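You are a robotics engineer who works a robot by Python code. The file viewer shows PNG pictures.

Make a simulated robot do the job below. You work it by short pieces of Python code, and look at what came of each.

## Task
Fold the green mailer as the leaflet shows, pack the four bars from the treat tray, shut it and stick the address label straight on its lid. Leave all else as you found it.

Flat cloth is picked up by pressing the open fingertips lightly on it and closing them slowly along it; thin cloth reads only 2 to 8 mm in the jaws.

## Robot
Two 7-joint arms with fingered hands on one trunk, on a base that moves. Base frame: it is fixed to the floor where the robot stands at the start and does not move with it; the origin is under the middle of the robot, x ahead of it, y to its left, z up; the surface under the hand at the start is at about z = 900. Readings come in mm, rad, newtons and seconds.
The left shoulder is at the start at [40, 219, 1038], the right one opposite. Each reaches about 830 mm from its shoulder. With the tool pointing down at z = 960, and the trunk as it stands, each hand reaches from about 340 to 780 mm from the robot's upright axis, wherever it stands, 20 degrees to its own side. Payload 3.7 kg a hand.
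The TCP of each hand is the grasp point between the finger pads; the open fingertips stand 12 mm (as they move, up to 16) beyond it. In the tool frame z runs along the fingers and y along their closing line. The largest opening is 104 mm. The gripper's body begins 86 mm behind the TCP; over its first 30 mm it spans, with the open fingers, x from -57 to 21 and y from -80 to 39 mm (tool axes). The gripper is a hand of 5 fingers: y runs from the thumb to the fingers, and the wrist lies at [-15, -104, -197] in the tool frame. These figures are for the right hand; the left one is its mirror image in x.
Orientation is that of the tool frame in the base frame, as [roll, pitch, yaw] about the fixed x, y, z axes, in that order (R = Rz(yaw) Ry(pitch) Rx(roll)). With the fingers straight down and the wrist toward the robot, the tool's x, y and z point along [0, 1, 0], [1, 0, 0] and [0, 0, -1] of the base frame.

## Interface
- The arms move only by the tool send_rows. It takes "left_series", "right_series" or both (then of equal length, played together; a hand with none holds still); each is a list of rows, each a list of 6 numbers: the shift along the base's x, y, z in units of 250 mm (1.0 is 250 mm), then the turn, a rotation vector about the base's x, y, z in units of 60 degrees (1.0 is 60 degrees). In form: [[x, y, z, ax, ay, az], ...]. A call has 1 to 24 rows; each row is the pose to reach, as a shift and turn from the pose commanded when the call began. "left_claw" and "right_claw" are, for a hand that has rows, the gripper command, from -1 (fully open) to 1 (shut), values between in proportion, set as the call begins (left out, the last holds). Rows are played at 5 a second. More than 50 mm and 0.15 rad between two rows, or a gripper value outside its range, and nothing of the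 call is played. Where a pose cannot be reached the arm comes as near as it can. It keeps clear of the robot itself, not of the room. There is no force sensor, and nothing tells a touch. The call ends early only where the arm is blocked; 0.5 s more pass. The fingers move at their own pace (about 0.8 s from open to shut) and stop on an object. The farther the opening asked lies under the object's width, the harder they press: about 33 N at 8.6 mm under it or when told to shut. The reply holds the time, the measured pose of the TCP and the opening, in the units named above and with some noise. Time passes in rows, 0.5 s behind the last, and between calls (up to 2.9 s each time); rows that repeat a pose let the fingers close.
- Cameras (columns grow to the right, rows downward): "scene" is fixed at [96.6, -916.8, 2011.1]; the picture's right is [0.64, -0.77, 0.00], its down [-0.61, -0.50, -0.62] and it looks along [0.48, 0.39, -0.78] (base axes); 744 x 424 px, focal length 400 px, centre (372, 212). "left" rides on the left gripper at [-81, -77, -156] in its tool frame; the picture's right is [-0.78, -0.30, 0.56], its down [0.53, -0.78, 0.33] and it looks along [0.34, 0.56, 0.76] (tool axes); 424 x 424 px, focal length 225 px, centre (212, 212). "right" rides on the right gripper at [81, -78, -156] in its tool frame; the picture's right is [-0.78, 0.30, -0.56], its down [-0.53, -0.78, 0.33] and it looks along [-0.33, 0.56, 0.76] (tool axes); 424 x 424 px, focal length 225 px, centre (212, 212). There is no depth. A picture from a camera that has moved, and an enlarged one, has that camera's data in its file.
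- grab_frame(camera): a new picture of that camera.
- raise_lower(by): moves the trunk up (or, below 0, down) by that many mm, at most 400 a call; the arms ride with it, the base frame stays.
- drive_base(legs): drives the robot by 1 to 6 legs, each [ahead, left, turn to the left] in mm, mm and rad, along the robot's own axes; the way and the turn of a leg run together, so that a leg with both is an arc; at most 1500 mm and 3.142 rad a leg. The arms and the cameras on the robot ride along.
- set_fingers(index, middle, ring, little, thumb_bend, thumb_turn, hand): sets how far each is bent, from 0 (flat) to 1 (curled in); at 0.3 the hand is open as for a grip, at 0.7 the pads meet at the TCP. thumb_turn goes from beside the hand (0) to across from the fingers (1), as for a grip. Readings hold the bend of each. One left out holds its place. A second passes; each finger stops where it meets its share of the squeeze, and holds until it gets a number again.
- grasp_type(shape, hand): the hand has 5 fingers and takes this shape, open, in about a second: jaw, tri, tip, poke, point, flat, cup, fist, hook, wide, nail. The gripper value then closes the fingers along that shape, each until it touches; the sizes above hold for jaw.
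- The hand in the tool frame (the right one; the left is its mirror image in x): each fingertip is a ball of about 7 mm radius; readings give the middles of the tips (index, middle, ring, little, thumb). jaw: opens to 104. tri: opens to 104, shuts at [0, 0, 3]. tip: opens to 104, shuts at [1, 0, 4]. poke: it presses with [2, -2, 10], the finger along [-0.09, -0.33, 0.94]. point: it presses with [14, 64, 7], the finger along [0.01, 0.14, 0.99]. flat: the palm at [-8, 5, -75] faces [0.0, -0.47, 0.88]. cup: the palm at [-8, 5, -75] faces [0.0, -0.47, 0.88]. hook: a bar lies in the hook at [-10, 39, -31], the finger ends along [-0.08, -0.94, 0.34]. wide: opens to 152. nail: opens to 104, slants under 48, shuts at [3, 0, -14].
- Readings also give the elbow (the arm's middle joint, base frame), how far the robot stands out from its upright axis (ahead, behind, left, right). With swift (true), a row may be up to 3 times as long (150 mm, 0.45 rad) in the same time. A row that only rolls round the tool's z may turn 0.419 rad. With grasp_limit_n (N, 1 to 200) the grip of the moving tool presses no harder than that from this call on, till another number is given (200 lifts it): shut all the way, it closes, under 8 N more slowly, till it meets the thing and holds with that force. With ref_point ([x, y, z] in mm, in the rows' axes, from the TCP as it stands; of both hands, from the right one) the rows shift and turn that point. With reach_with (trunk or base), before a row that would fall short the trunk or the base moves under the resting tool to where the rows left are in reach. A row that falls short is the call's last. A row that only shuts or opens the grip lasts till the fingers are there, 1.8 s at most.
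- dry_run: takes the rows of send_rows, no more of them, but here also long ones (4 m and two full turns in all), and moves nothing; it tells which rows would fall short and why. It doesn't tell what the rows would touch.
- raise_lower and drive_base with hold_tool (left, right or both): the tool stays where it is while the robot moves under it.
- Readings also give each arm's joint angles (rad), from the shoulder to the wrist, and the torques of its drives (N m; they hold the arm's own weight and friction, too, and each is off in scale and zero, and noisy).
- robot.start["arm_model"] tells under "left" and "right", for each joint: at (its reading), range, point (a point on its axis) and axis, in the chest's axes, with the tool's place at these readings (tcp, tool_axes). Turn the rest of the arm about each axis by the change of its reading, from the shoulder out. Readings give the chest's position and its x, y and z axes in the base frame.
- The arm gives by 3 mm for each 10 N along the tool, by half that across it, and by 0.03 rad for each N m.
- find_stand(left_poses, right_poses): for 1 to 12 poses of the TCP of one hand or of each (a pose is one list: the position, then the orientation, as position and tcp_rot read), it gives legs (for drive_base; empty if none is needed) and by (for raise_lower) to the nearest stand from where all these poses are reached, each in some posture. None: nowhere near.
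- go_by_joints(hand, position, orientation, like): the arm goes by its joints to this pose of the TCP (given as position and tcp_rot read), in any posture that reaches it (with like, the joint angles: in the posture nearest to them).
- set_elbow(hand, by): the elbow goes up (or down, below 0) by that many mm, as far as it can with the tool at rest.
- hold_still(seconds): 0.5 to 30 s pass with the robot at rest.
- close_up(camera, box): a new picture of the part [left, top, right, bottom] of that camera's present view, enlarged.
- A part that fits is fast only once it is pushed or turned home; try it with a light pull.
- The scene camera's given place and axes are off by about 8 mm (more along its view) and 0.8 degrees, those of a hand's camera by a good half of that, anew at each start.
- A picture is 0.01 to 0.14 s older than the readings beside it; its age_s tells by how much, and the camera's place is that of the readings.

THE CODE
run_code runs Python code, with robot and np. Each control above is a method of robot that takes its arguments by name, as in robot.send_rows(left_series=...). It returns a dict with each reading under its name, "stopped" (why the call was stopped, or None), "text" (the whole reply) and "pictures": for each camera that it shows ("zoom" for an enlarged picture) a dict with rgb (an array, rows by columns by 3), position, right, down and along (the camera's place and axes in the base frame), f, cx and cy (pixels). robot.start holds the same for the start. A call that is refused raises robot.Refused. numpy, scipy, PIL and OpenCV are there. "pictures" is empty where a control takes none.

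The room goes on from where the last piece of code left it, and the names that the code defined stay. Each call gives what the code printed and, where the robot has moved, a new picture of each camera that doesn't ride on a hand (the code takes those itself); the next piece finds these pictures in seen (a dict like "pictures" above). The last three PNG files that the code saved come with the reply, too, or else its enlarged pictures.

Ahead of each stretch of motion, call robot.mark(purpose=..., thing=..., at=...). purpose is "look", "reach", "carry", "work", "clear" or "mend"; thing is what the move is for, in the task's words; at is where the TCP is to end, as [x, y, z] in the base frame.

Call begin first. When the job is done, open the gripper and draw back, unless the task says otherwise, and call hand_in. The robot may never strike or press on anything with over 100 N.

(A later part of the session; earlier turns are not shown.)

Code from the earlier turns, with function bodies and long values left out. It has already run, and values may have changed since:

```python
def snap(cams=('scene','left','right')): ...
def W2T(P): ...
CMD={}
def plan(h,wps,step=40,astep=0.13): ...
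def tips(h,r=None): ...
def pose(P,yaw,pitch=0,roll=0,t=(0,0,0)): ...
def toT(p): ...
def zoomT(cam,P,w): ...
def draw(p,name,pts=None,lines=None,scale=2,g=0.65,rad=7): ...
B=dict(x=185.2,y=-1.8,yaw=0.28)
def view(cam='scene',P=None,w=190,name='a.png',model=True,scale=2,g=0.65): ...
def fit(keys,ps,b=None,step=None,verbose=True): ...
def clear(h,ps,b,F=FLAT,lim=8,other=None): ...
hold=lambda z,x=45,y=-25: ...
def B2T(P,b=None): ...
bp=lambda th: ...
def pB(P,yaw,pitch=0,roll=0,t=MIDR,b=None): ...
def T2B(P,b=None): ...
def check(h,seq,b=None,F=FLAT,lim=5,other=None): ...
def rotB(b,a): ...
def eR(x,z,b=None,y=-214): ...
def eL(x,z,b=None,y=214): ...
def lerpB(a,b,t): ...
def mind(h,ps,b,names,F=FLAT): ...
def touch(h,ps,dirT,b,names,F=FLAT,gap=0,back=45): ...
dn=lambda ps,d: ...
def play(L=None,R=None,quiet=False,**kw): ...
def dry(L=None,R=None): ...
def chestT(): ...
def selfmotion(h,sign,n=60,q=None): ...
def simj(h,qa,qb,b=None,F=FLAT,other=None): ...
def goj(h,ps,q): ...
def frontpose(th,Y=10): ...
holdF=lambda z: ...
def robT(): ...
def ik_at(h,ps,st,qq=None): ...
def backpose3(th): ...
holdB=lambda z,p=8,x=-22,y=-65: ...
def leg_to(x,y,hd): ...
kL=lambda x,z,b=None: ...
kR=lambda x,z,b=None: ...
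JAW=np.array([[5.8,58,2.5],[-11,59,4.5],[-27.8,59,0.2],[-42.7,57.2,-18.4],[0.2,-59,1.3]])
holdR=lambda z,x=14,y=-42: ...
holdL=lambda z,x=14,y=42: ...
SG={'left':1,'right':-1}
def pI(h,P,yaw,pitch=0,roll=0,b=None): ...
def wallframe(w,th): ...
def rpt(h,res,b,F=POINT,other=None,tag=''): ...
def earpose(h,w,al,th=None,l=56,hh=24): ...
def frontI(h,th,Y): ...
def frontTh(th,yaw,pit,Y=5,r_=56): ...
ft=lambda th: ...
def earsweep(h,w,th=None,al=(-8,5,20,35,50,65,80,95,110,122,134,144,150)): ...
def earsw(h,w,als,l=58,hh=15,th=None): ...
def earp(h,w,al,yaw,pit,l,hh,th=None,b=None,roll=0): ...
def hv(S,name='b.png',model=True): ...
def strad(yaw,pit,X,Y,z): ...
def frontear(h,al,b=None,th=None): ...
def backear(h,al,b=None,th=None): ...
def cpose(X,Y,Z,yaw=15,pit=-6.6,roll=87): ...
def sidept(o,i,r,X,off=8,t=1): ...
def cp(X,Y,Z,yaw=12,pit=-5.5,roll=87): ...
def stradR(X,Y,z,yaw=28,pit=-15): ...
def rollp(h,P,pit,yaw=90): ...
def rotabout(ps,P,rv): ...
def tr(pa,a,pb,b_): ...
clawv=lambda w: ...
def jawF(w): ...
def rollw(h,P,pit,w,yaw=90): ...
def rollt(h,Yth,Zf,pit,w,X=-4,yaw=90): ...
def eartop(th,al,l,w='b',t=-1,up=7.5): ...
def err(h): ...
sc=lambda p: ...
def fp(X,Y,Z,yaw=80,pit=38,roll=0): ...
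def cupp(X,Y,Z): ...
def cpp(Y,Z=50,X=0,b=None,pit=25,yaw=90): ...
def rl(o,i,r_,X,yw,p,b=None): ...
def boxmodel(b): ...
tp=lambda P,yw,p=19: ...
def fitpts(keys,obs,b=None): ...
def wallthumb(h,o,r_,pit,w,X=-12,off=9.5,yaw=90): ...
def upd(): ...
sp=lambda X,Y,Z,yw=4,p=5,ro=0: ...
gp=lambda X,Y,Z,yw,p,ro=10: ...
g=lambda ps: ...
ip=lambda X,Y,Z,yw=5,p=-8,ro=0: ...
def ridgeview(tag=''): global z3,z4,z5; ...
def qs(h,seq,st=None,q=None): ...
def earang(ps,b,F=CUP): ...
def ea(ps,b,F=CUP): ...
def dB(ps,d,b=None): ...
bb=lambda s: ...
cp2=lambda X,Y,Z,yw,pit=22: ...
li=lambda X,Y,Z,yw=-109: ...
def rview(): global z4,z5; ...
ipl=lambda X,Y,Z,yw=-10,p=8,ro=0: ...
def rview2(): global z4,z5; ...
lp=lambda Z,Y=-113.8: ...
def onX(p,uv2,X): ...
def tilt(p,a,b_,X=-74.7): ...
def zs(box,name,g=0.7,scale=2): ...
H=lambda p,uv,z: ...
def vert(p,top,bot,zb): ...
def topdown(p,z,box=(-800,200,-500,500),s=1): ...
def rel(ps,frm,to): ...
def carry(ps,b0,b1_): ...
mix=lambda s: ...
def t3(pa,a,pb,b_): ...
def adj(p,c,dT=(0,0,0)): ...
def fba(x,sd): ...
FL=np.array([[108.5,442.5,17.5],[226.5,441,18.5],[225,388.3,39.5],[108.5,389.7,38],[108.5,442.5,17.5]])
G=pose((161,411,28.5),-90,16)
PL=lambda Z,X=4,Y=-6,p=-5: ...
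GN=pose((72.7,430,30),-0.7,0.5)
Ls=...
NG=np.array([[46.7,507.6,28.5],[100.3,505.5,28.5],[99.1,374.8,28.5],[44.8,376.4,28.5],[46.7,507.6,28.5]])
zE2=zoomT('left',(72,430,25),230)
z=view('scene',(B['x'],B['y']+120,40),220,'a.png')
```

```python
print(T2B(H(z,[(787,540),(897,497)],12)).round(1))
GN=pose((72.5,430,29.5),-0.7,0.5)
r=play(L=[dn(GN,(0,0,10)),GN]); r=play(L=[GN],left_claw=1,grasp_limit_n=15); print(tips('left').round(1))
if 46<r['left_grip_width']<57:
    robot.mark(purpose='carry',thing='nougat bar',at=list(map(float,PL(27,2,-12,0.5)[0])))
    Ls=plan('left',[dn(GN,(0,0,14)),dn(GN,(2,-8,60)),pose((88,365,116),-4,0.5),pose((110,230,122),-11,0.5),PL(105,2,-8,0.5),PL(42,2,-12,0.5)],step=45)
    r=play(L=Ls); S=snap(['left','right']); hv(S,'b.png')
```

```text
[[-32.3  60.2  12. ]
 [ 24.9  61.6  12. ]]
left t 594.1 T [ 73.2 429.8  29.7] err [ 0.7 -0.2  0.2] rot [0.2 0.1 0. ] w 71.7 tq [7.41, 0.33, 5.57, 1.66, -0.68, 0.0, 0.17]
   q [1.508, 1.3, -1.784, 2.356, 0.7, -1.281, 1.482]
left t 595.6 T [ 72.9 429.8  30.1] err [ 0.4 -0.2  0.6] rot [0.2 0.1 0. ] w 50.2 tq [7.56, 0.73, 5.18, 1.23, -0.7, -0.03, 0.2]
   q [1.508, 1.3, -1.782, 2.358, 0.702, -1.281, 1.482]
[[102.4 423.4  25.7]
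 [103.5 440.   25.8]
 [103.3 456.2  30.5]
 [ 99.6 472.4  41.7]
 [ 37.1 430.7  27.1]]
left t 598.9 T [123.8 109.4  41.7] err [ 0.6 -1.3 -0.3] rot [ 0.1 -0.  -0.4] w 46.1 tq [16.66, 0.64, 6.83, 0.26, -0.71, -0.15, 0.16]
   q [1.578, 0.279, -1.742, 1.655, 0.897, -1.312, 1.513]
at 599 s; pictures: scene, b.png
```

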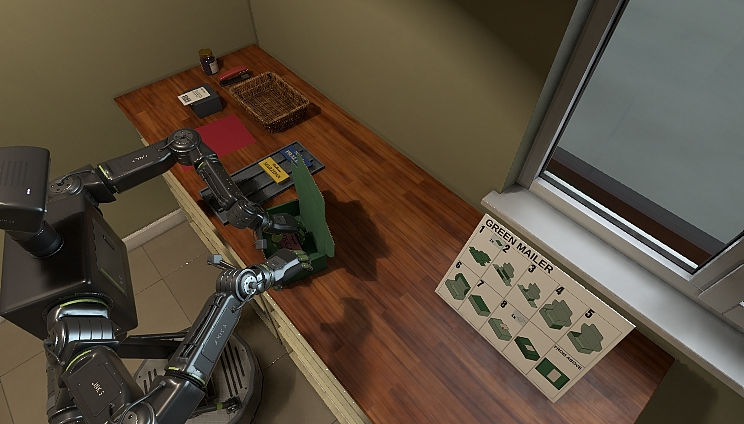

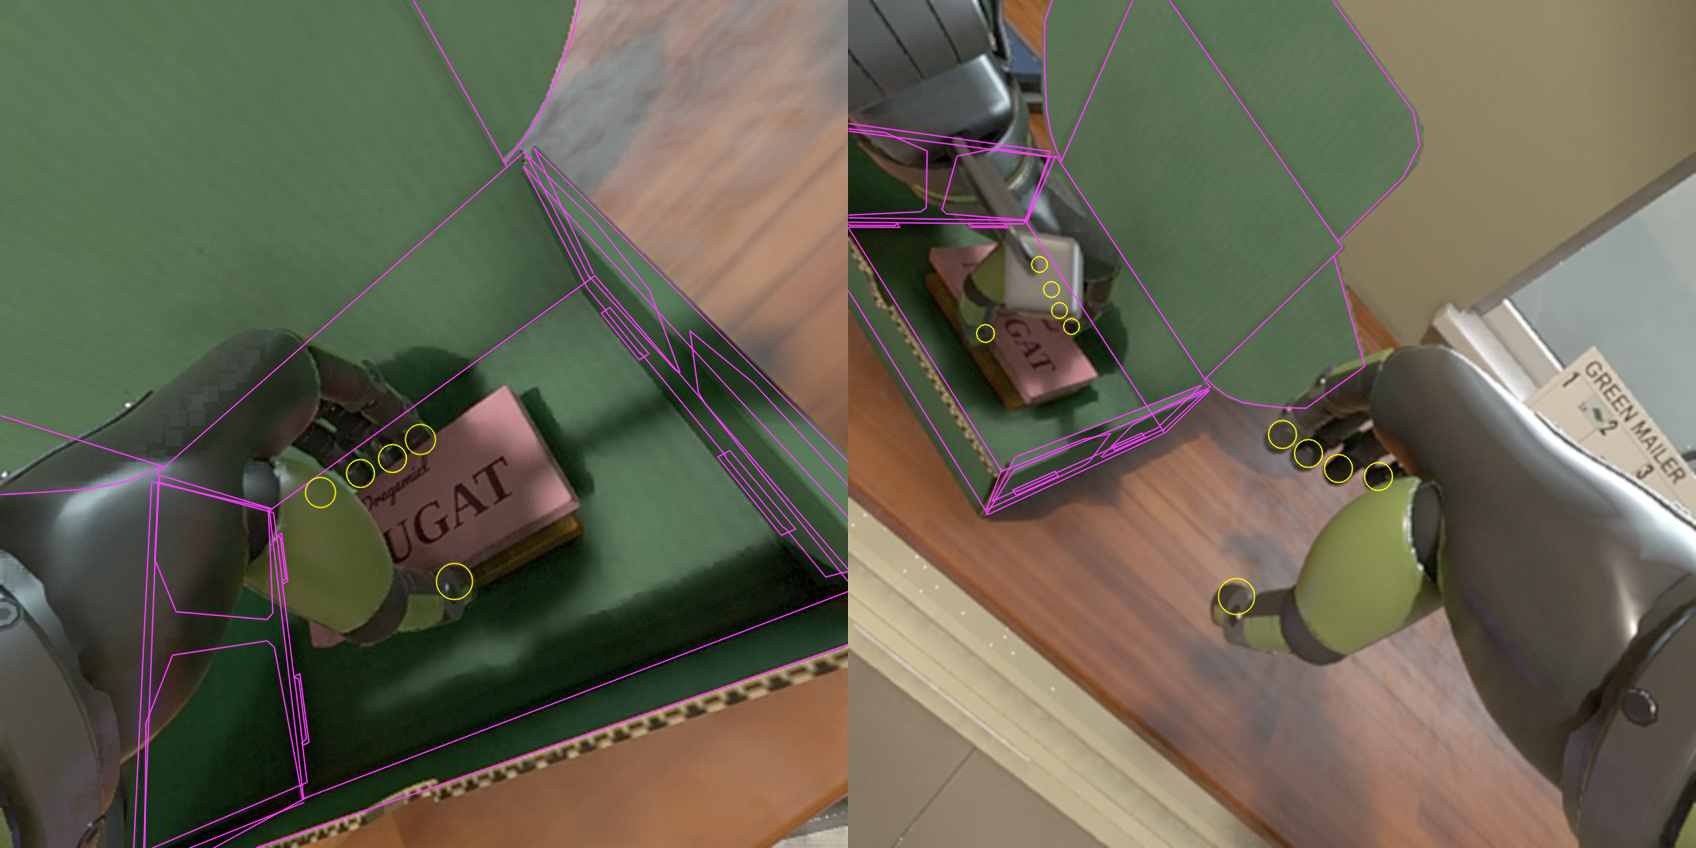

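```python
r=play(L=plan('left',[PL(33,0,-11,0.5),PL(27,0,-11,0.5)],step=20)); print(tips('left').round(1)[:,2])
zz=zoomT('left',B2T((0,-45,20)),150); draw(zz,'c.png',g=0.5)
GM=pose((271.5,430,29.5),-0.7,0.5)
robot.mark(purpose='reach',thing='marzipan bar',at=list(map(float,GM[0])))
Ls=[CMD['left']]+plan('left',[PL(48,0,-11,0),PL(105,0,0,0),pose((135,280,122),-8,0),pose((175,410,115),-3,0),pose((250,430,85),-1,0),dn(GM,(0,0,24))],step=45)
check('left',Ls,F=jawF(68),lim=12)
r=play(L=Ls,left_claw=clawv(68),grasp_limit_n=15); print(tips('left').round(1))
MZ=np.array([[245.6,506.5,29],[295.5,504.5,29],[294.1,370,29],[243.5,371,29],[245.6,506.5,29]])
zE2=zoomT('left',(270,430,25),230); draw(zE2,'b.png',pts=tips('left'),lines=[MZ]); z=view('scene',(B['x'],B['y']+120,40),220,'a.png')
```

```text
left t 600.5 T [122.9 111.6  27.2] err [ 1.4 -0.6  0.2] rot [ 0.1 -0.  -0.4] w 46.1 tq [15.85, 0.4, 5.96, 0.25, -0.56, -0.11, 0.14]
   q [1.548, 0.284, -1.754, 1.656, 0.862, -1.3, 1.525]
[23.6 23.  27.5 39.2 23.3]
0 [122. 112.  27.] {'base': ('middle', 10.3)}  
left t 605.3 T [272.7 430.4  53.7] err [1.2 0.4 0.2] rot [0.3 0.1 0.1] w 70.9 tq [14.34, -0.37, 7.01, -0.33, -0.39, 0.25, 0.14]
   q [1.621, 0.972, -1.751, 1.56, 1.045, -1.033, 1.025]
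[[314.5 424.2  49.4]
 [314.4 441.2  50.3]
 [315.2 457.6  53.9]
 [316.5 471.7  67.4]
 [231.  430.1  50.3]]
at 605 s; pictures: scene, c.png, b.png, a.png
```

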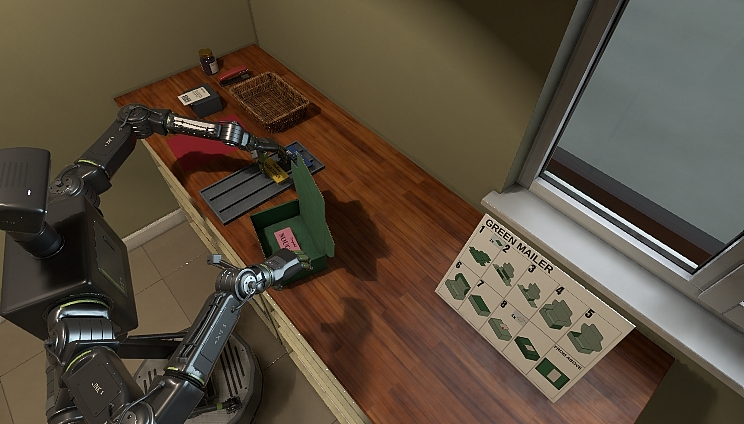

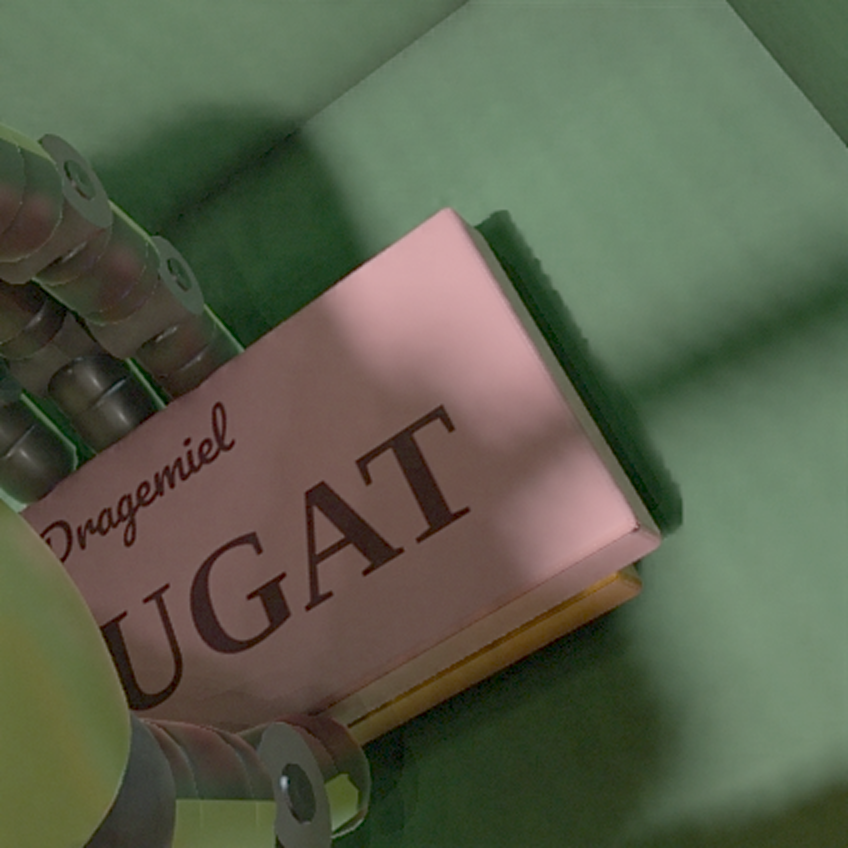

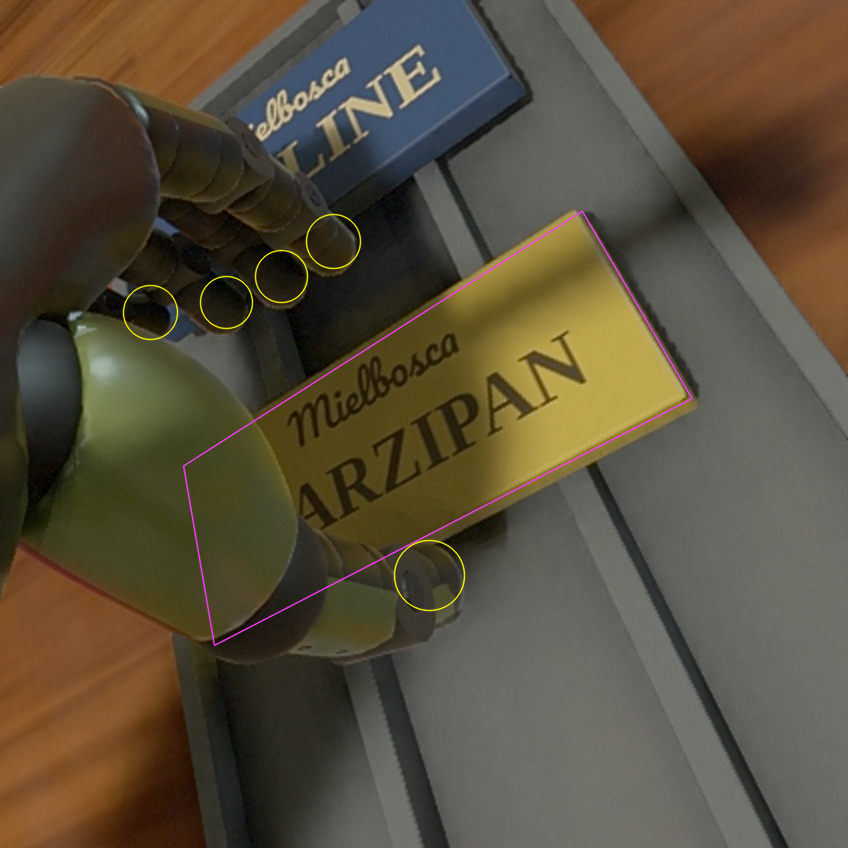

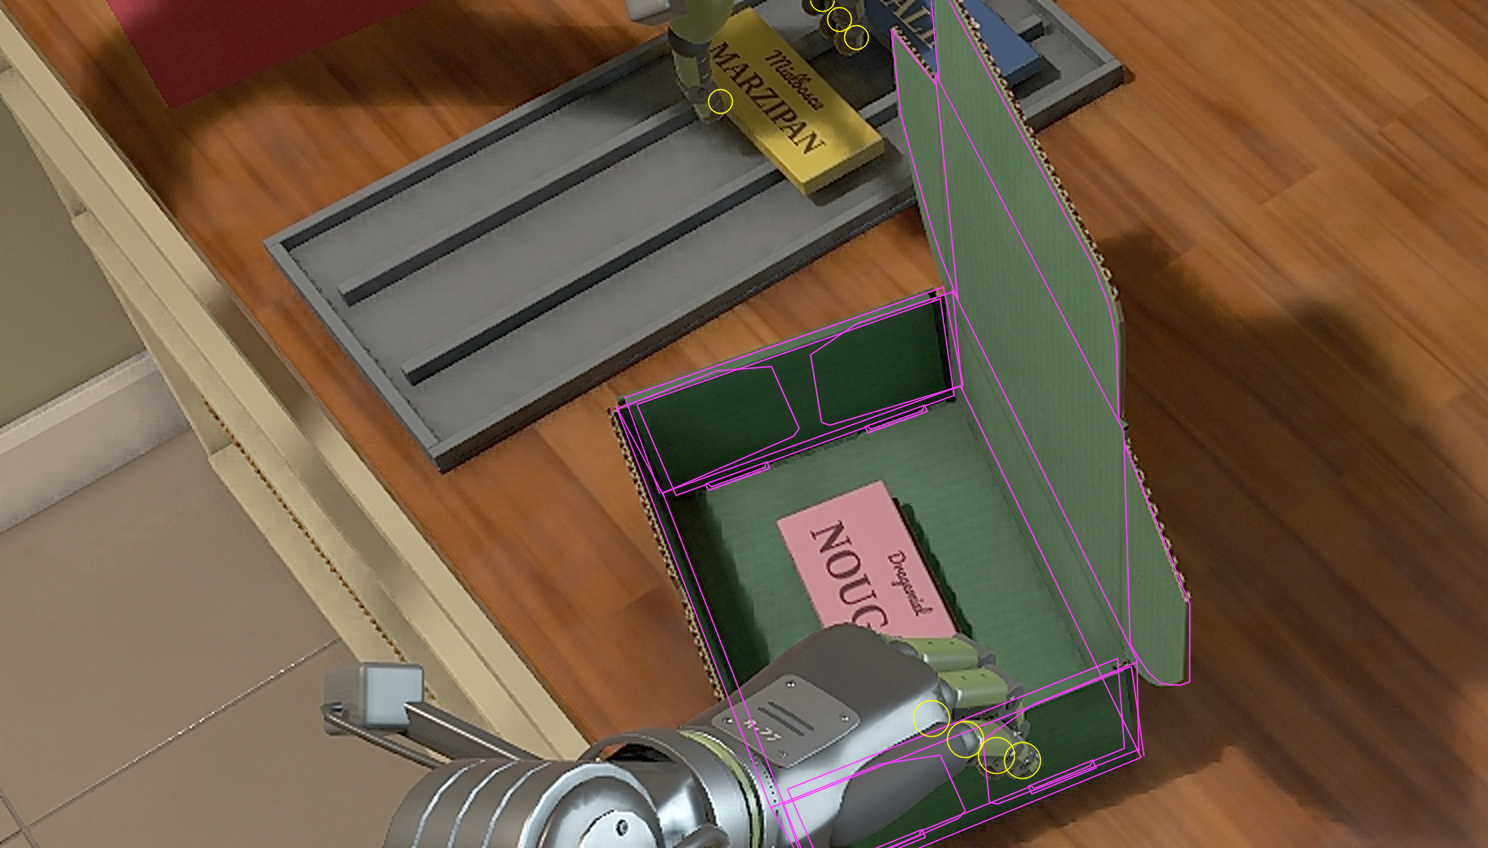

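```python
GM=pose((270.5,430,30.5),-0.7,0.5)
r=play(L=[dn(GM,(0,0,10)),GM]); r=play(L=[GM],left_claw=1,grasp_limit_n=15); print(tips('left').round(1))
if 42<r['left_grip_width']<54:
    robot.mark(purpose='carry',thing='marzipan bar',at=list(map(float,PL(36,0,-9,0.5)[0])))
    Ls=plan('left',[dn(GM,(0,0,14)),dn(GM,(-14,0,52)),pose((170,405,116),-4,0.5),pose((135,320,124),-8,0.5),pose((125,215,122),-12,0.5),PL(105,0,-6,0.5),PL(52,0,-9,0.5),PL(41,0,-9,0.5),PL(36.5,0,-9,0.5)],step=45)
    r=play(L=Ls); S=snap(['left','right']); hv(S,'b.png'); zz=zoomT('left',B2T((0,-45,30)),150); draw(zz,'c.png',g=0.5)
```

```text
left t 606.1 T [270.9 430.3  29.7] err [ 0.4  0.3 -0.8] rot [0.2 0.1 0.1] w 70.9 tq [14.0, -0.48, 6.42, 0.37, -0.52, 0.33, 0.17]
   q [1.573, 0.969, -1.758, 1.557, 1.002, -0.993, 1.058]
left t 607.6 T [270.8 430.2  30.1] err [ 0.3  0.2 -0.4] rot [0.2 0.1 0.2] w 47.9 tq [13.83, 0.33, 6.58, 0.1, -0.43, 0.22, 0.07]
   q [1.573, 0.969, -1.758, 1.557, 1.002, -0.995, 1.058]
[[299.3 424.1  25.6]
 [300.1 441.6  26.8]
 [300.5 458.2  30.4]
 [296.8 471.8  42.1]
 [234.  430.8  26.5]]
left t 611.7 T [121.6 114.3  37.2] err [-0.4  0.2  0.7] rot [ 0.  -0.4 -0. ] w 43.5 tq [13.78, 0.74, 5.16, 0.34, -0.44, 0.06, 0.1]
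   q [1.58, 0.288, -1.752, 1.669, 0.887, -1.309, 1.527]
at 612 s; pictures: scene, b.png, c.png
```

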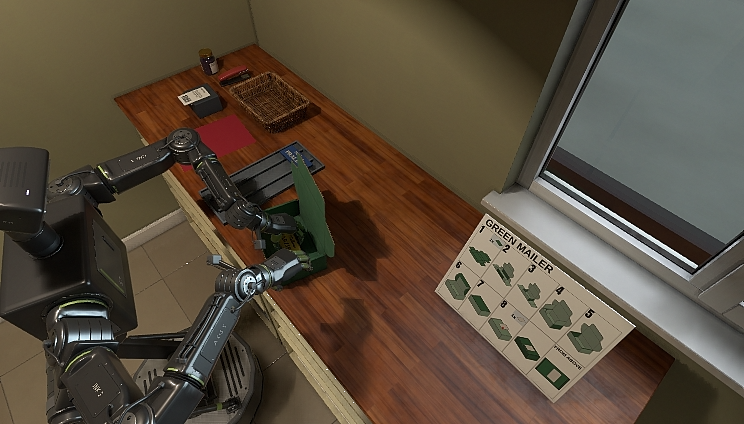

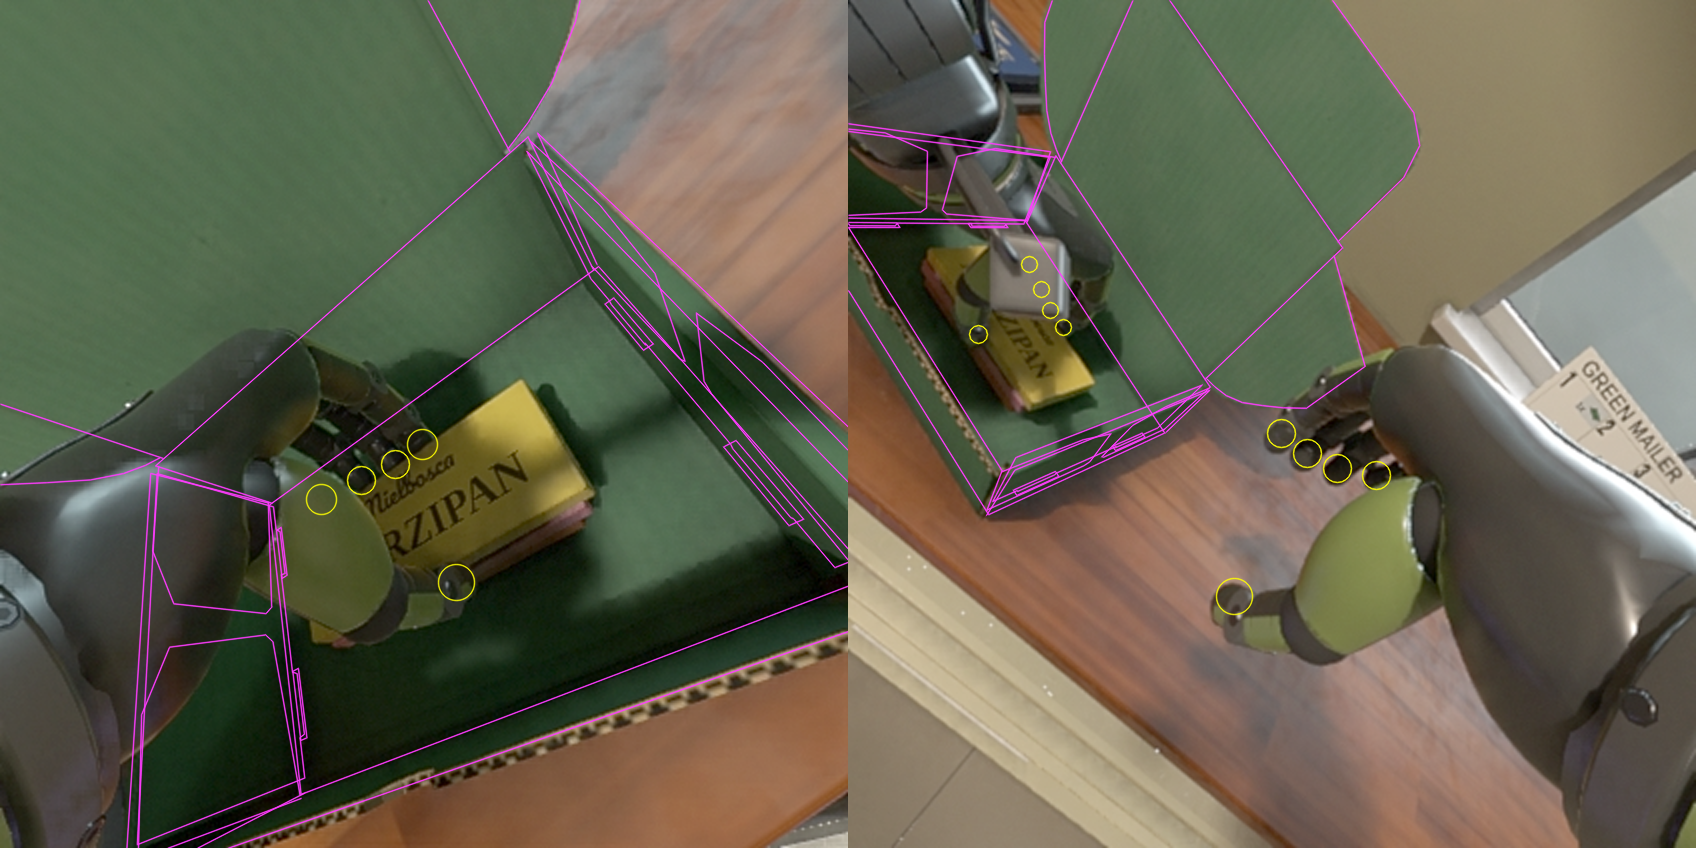

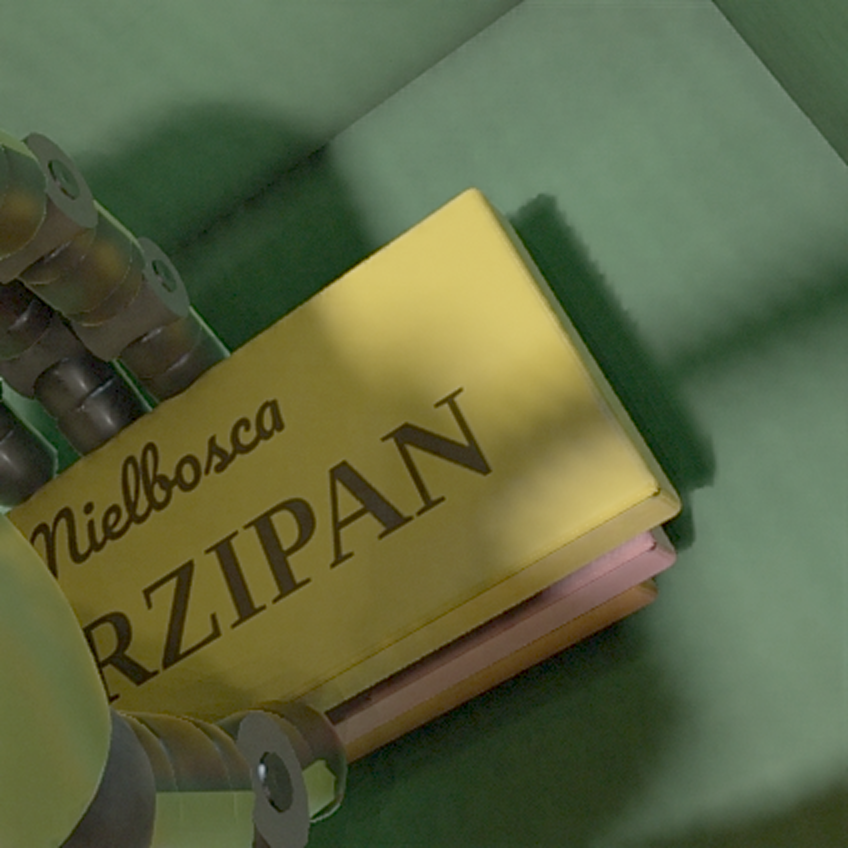

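```python
GP=pose((370,429,32),-0.8,0.5)
robot.mark(purpose='reach',thing='praline bar',at=list(map(float,GP[0])))
Ls=[CMD['left']]+plan('left',[PL(56,0,-9,0),PL(105,0,0,0),pose((135,280,122),-8,0),pose((185,415,115),-3,0),pose((345,430,85),-1,0),dn(GP,(0,0,24))],step=45)
check('left',Ls,F=jawF(72),lim=12)
if dry(L=Ls+[GP]):
    r=play(L=Ls,left_claw=clawv(70),grasp_limit_n=15); print(tips('left').round(1))
    PR=np.array([[341.8,505.5,29.5],[398.5,504.7,29.5],[396.2,365.8,29.5],[340,366.7,29.5],[341.8,505.5,29.5]])
    zE2=zoomT('left',(370,430,25),230); draw(zE2,'b.png',pts=tips('left'),lines=[PR]); z=view('scene',(B['x'],B['y']+120,40),220,'a.png')
```

```text
every row is in reach
left t 616.2 T [372.1 429.8  55.3] err [ 2.1  0.8 -0.7] rot [ 0.   0.4 -0.1] w 71.3 tq [18.0, 1.12, 5.13, -0.09, -0.3, 0.68, 0.16]
   q [1.576, 0.689, -1.689, 0.942, 1.274, -0.922, 0.634]
[[413.3 422.7  51.1]
 [415.4 440.5  51.4]
 [415.6 456.1  55.8]
 [417.5 471.6  68. ]
 [329.3 430.8  52.4]]
at 616 s; pictures: scene, b.png, a.png
```

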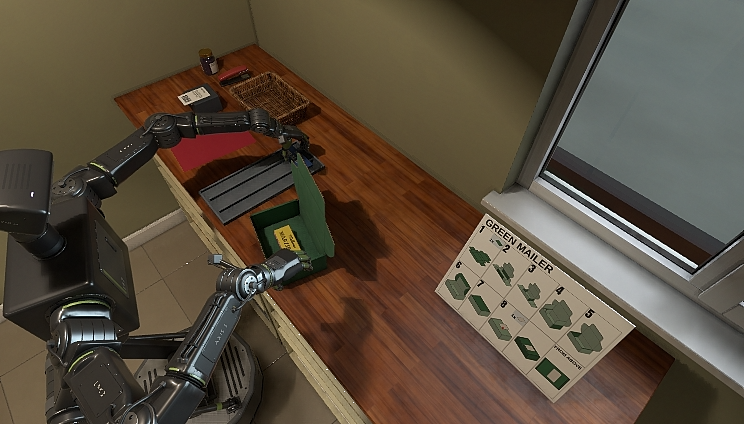

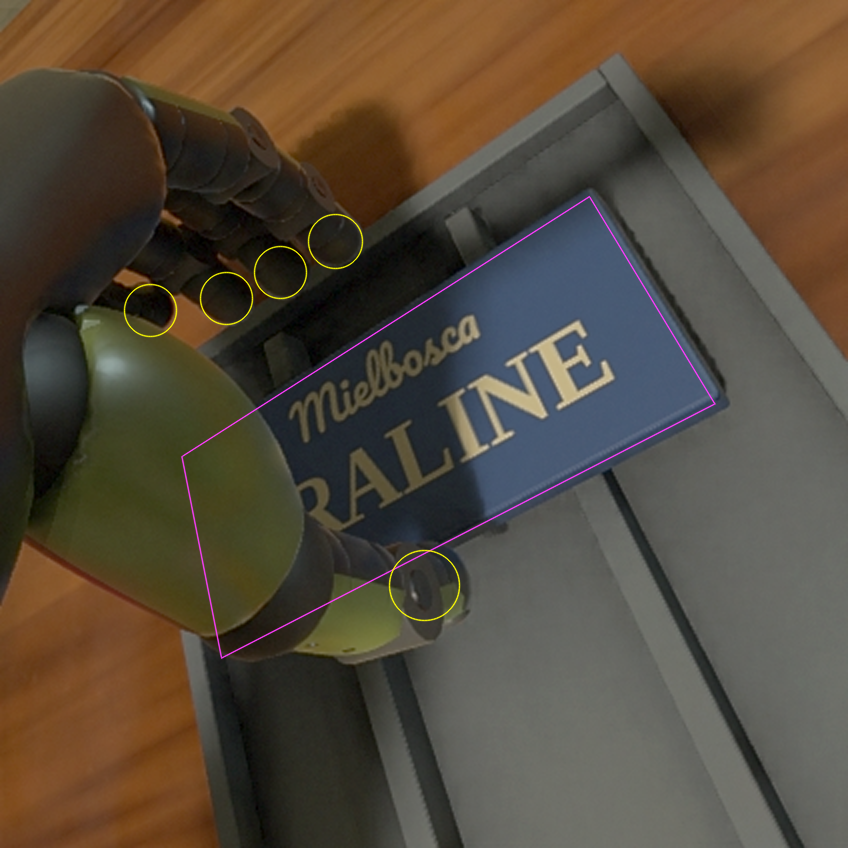

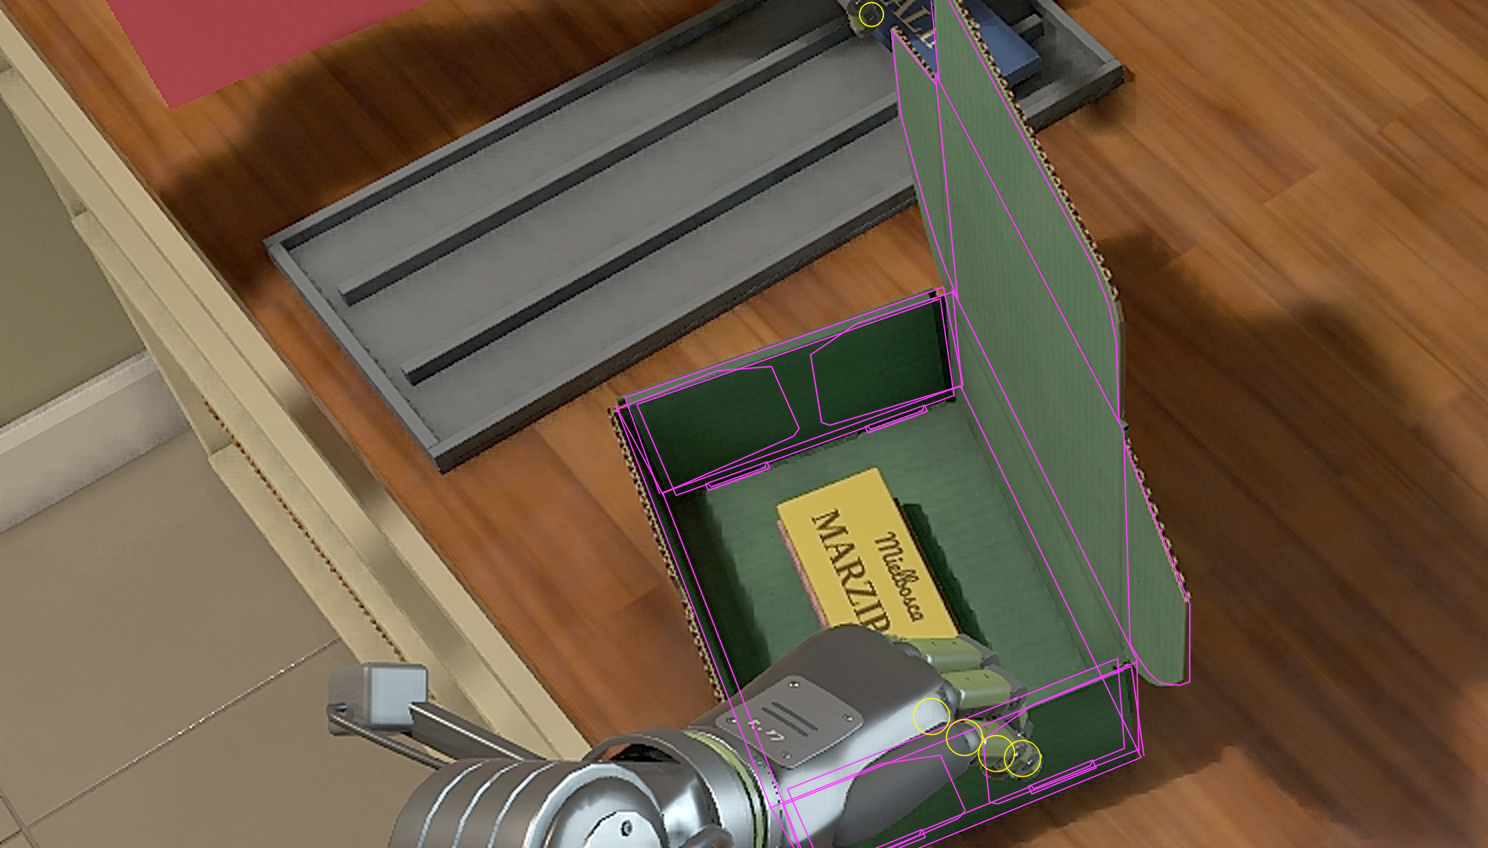

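```python
GP=pose((370.5,429,32),-0.8,0.5)
r=play(L=[dn(GP,(0,0,10)),GP]); r=play(L=[GP],left_claw=1,grasp_limit_n=15); print(tips('left').round(1))
if 48<r['left_grip_width']<60:
    robot.mark(purpose='carry',thing='praline bar',at=list(map(float,PL(47,0,-8,0.5)[0])))
    Ls=plan('left',[dn(GP,(0,0,14)),dn(GP,(-18,0,52)),pose((250,428,104),-2,0.5),pose((170,400,120),-4,0.5),pose((135,320,124),-8,0.5),pose((125,215,122),-12,0.5),PL(105,0,-6,0.5),PL(62,0,-8,0.5),PL(51,0,-8,0.5),PL(46,0,-8,0.5)],step=45)
    r=play(L=Ls); S=snap(['left','right']); hv(S,'b.png'); zz=zoomT('left',B2T((0,-45,40)),150); draw(zz,'c.png',g=0.5)
```

```text
left t 617.1 T [372.6 429.3  30.6] err [ 2.1  0.3 -1.4] rot [0.1 0.2 0. ] w 71.3 tq [18.3, 0.82, 4.98, 0.0, -0.31, 0.51, 0.16]
   q [1.529, 0.682, -1.689, 0.929, 1.251, -0.88, 0.649]
left t 618.9 T [371.3 430.3  30.3] err [ 0.8  1.3 -1.7] rot [0.1 0.2 0. ] w 51.2 tq [18.71, 0.72, 5.98, 0.23, -0.25, 0.6, 0.11]
   q [1.529, 0.686, -1.689, 0.934, 1.25, -0.878, 0.653]
[[404.  423.4  25.9]
 [403.4 440.5  26.5]
 [403.2 457.8  30.3]
 [400.  471.3  42.7]
 [335.  429.7  27.3]]
left t 622.9 T [122.4 115.9  50. ] err [0.1 0.9 4. ] rot [-0.1 -0.1 -0.1] w 50.4 tq [11.5, -1.13, 3.95, 0.25, -0.05, 0.36, 0.04]
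   q [1.623, 0.3, -1.733, 1.677, 0.941, -1.323, 1.503]
at 623 s; pictures: scene, b.png, c.png
```

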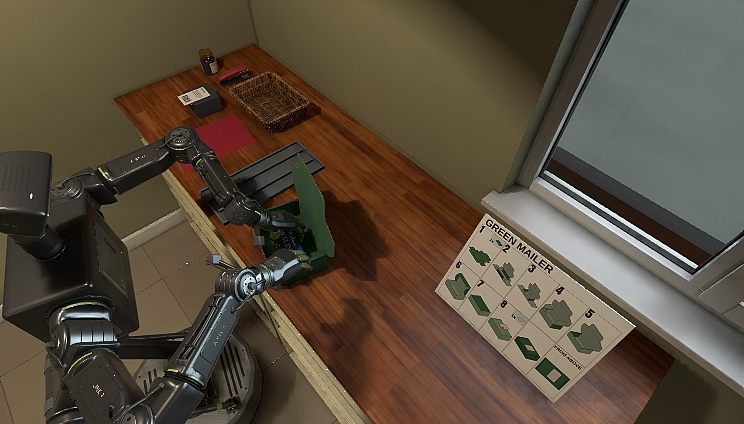

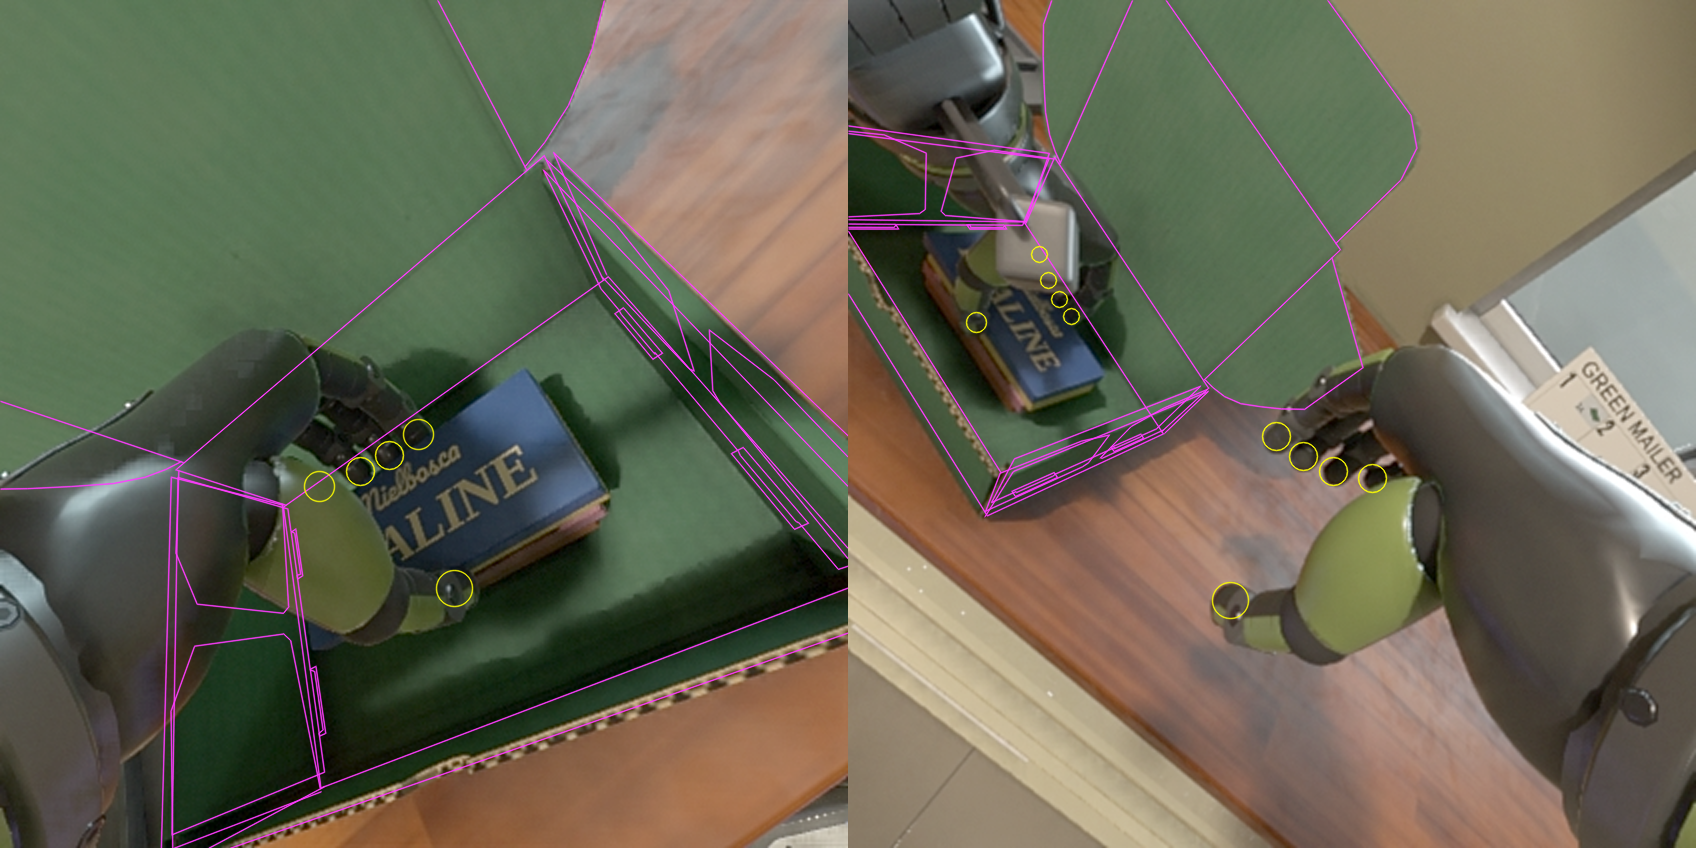

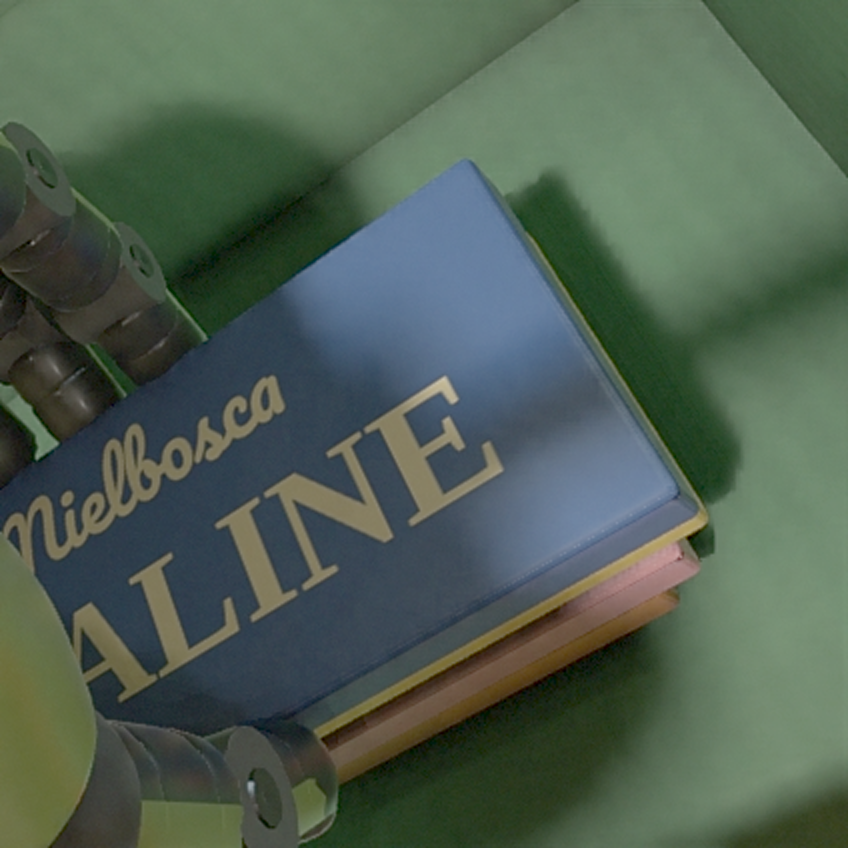

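```python
z=zoomT('scene',(B['x']+20,B['y'],120),300); zr=toT(snap(['right'])['right']); fit(['x','y','yaw','lid'],[z,zr])
def lidframe(b):
    a=np.radians(b['b']); o=np.array([79+78*np.cos(a),0,1.8+78*np.sin(a)]); a2=a+np.radians(b['lid'])
    return o,np.array([np.cos(a2),0,np.sin(a2)]),np.array([-np.sin(a2),0,np.cos(a2)])   # origin, up along lid, inner normal
def flappt(t,al,r_=48,d=105,off=8.5,b=None):
    o,u,n=lidframe(b or B); a=np.radians(al); ey=np.array([0,t,0.])
    v=np.cos(a)*ey+np.sin(a)*n; nn=np.sin(a)*ey-np.cos(a)*n
    return o+ey*112.5+u*d+v*r_+nn*off
IR={'right':np.array([6,59,5.5]),'left':np.array([-6,59,5.5])}
JR=JAW+[0,0,2.5]
fp=lambda h,P,yw=8,p=16:pB(P,-SG[h]*yw,p,0,IR[h])
print(SG)
def tuckpt(tau,r_,Y,b=None,off=0):
    o,u,n=lidframe(b or B); a=np.radians(tau)
    return o+u*154.3+(np.cos(a)*u+np.sin(a)*n)*r_+(np.sin(a)*u-np.cos(a)*n)*off+[0,Y,0]
TP=np.array([0,-2,6.])
GL=pB(tuckpt(0,36,50),-5.5,-2,0,TP)
print(T2B(W2T(GL[0])),qs('left',[GL]),clear('left',GL,B,jawF(60),10))
for al in (0,30,60,90,120,140,158):
    ps=fp('right',flappt(-1,al)); print(al,flappt(-1,al).round(),clear('right',ps,dict(B,dr=al),JR,10,other=(GL,jawF(3))),qs('right',[ps]))
```

```text
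fit 2656 {'x': 122.5, 'y': 123.6, 'yaw': -15.4, 'tilt': 0, 'b': 86.2, 'dr': 0, 'lid': -0.6, 'f': 85, 'ebl': 89, 'ebr': 89, 'efl': 89, 'efr': 89, 'ol': 90, 'il': 180, 'or': 90, 'ir': 180, 'roll': 0}
{'left': 1, 'right': -1}
[100.97  49.79 275.29] [([1.93, 0.23, -1.53, 1.02, 1.42, -1.38, 0.7], np.float64(0.3))] {}
0 [ 101. -160.  184.] {'dr': ('index', -7.4)} [([2.18, 0.76, -2.18, 1.9, 1.0, -0.82, 1.33], np.float64(0.2))]
30 [  76. -158.  186.] {'dr': ('index', -8.1)} [([2.21, 0.8, -2.18, 2.01, 0.97, -0.87, 1.38], np.float64(0.2))]
60 [  55. -144.  187.] {'dr': ('index', -7.3)} [([2.22, 0.79, -2.16, 2.08, 0.95, -0.93, 1.45], np.float64(0.0))]
90 [  44. -121.  188.] {'dr': ('index', 0.2)} [([2.22, 0.73, -2.14, 2.11, 0.95, -0.98, 1.52], np.float64(0.0))]
120 [ 47. -96. 188.] {'dr': ('index', 1.5)} [([2.2, 0.64, -2.11, 2.08, 0.95, -1.0, 1.58], np.float64(0.1))]
140 [ 55. -81. 187.] {'dr': ('index', 1.7)} [([2.18, 0.59, -2.1, 2.03, 0.96, -1.0, 1.59], np.float64(0.0))]
158 [ 66. -71. 186.] {'dr': ('index', 1.8)} [([2.17, 0.55, -2.1, 1.98, 0.97, -0.99, 1.58], np.float64(0.0))]
at 623 s; pictures: 1365_zoom.png
```

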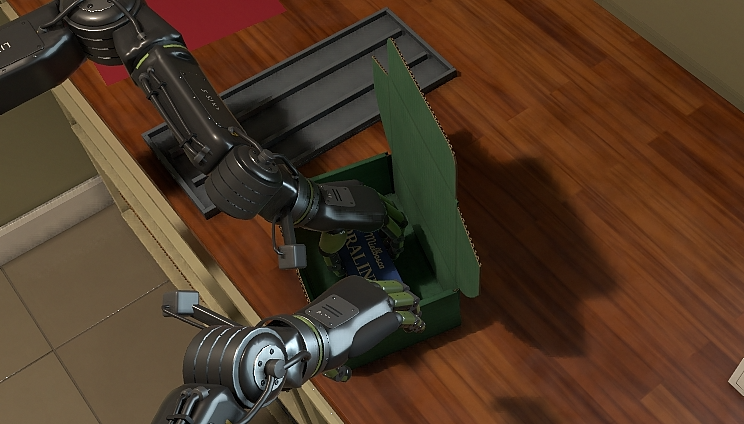

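```python
GL=pB(tuckpt(0,36,50),-5.5,-2,0,TP)
R_st=fp('right',flappt(-1,0,off=19),8,2)
Ls=[CMD['left']]+plan('left',[PL(70,0,-8,0),PL(125,0,4,0),pB((22,40,250),-3,0,0,(0,0,0)),pB((48,50,322),-5,0,0,(0,0,0)),dB(GL,(-2,0,55)),dB(GL,(0,0,28)),GL],step=42)
Rs=plan('right',[fp('right',(50,-175,240),18,6),dB(R_st,(0,0,50)),dB(R_st,(0,0,20)),R_st],step=22)
Rs=[CMD['right']]*max(0,len(Ls)-len(Rs))+Rs
for i,(a,c) in enumerate(zip(Ls,Rs)):
    x=clear('left',a,B,jawF(72),8,other=(c,JR)); y=clear('right',c,B,JR,8)
    if x or y: print(i,x,y)
robot.mark(purpose='reach',thing='tuck flap (left hand) and right dust flap (right hand)',at=list(map(float,GL[0])))
if dry(L=Ls,R=Rs):
    r=play(L=Ls,R=Rs,left_claw=clawv(70),right_claw=-1,grasp_limit_n=200)
    S=snap(['left','right']); hv(S,'b.png'); z=view('scene',(B['x']+60,B['y'],170),260,'a.png')
```

```text
9 {'t': ('middle', 6.1)} {}
12 {} {'dr': ('index', 4.4)}
13 {} {'dr': ('index', -3.1)}
every row is in reach
left t 626.8 T [232.2 144.8 275. ] err [-0.9 -0.  -0.3] rot [ 0.1  0.2 -0.1] w 70.1 tq [17.44, 0.46, 5.37, -1.01, -0.42, 0.59, 0.09]
   q [1.906, 0.244, -1.485, 1.051, 1.374, -1.41, 0.717]
right t 626.8 T [126.9 -60.4 185.6] err [-0.7 -1.4 -0.7] rot [ 0.2 -0.1  0.3] w 101.3 tq [15.04, -1.52, 6.47, -2.36, -0.56, 0.53, 0.09]
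   q [2.215, 0.649, -2.176, 1.663, 1.524, -0.874, 0.916]
at 627 s; pictures: scene, b.png, a.png
```

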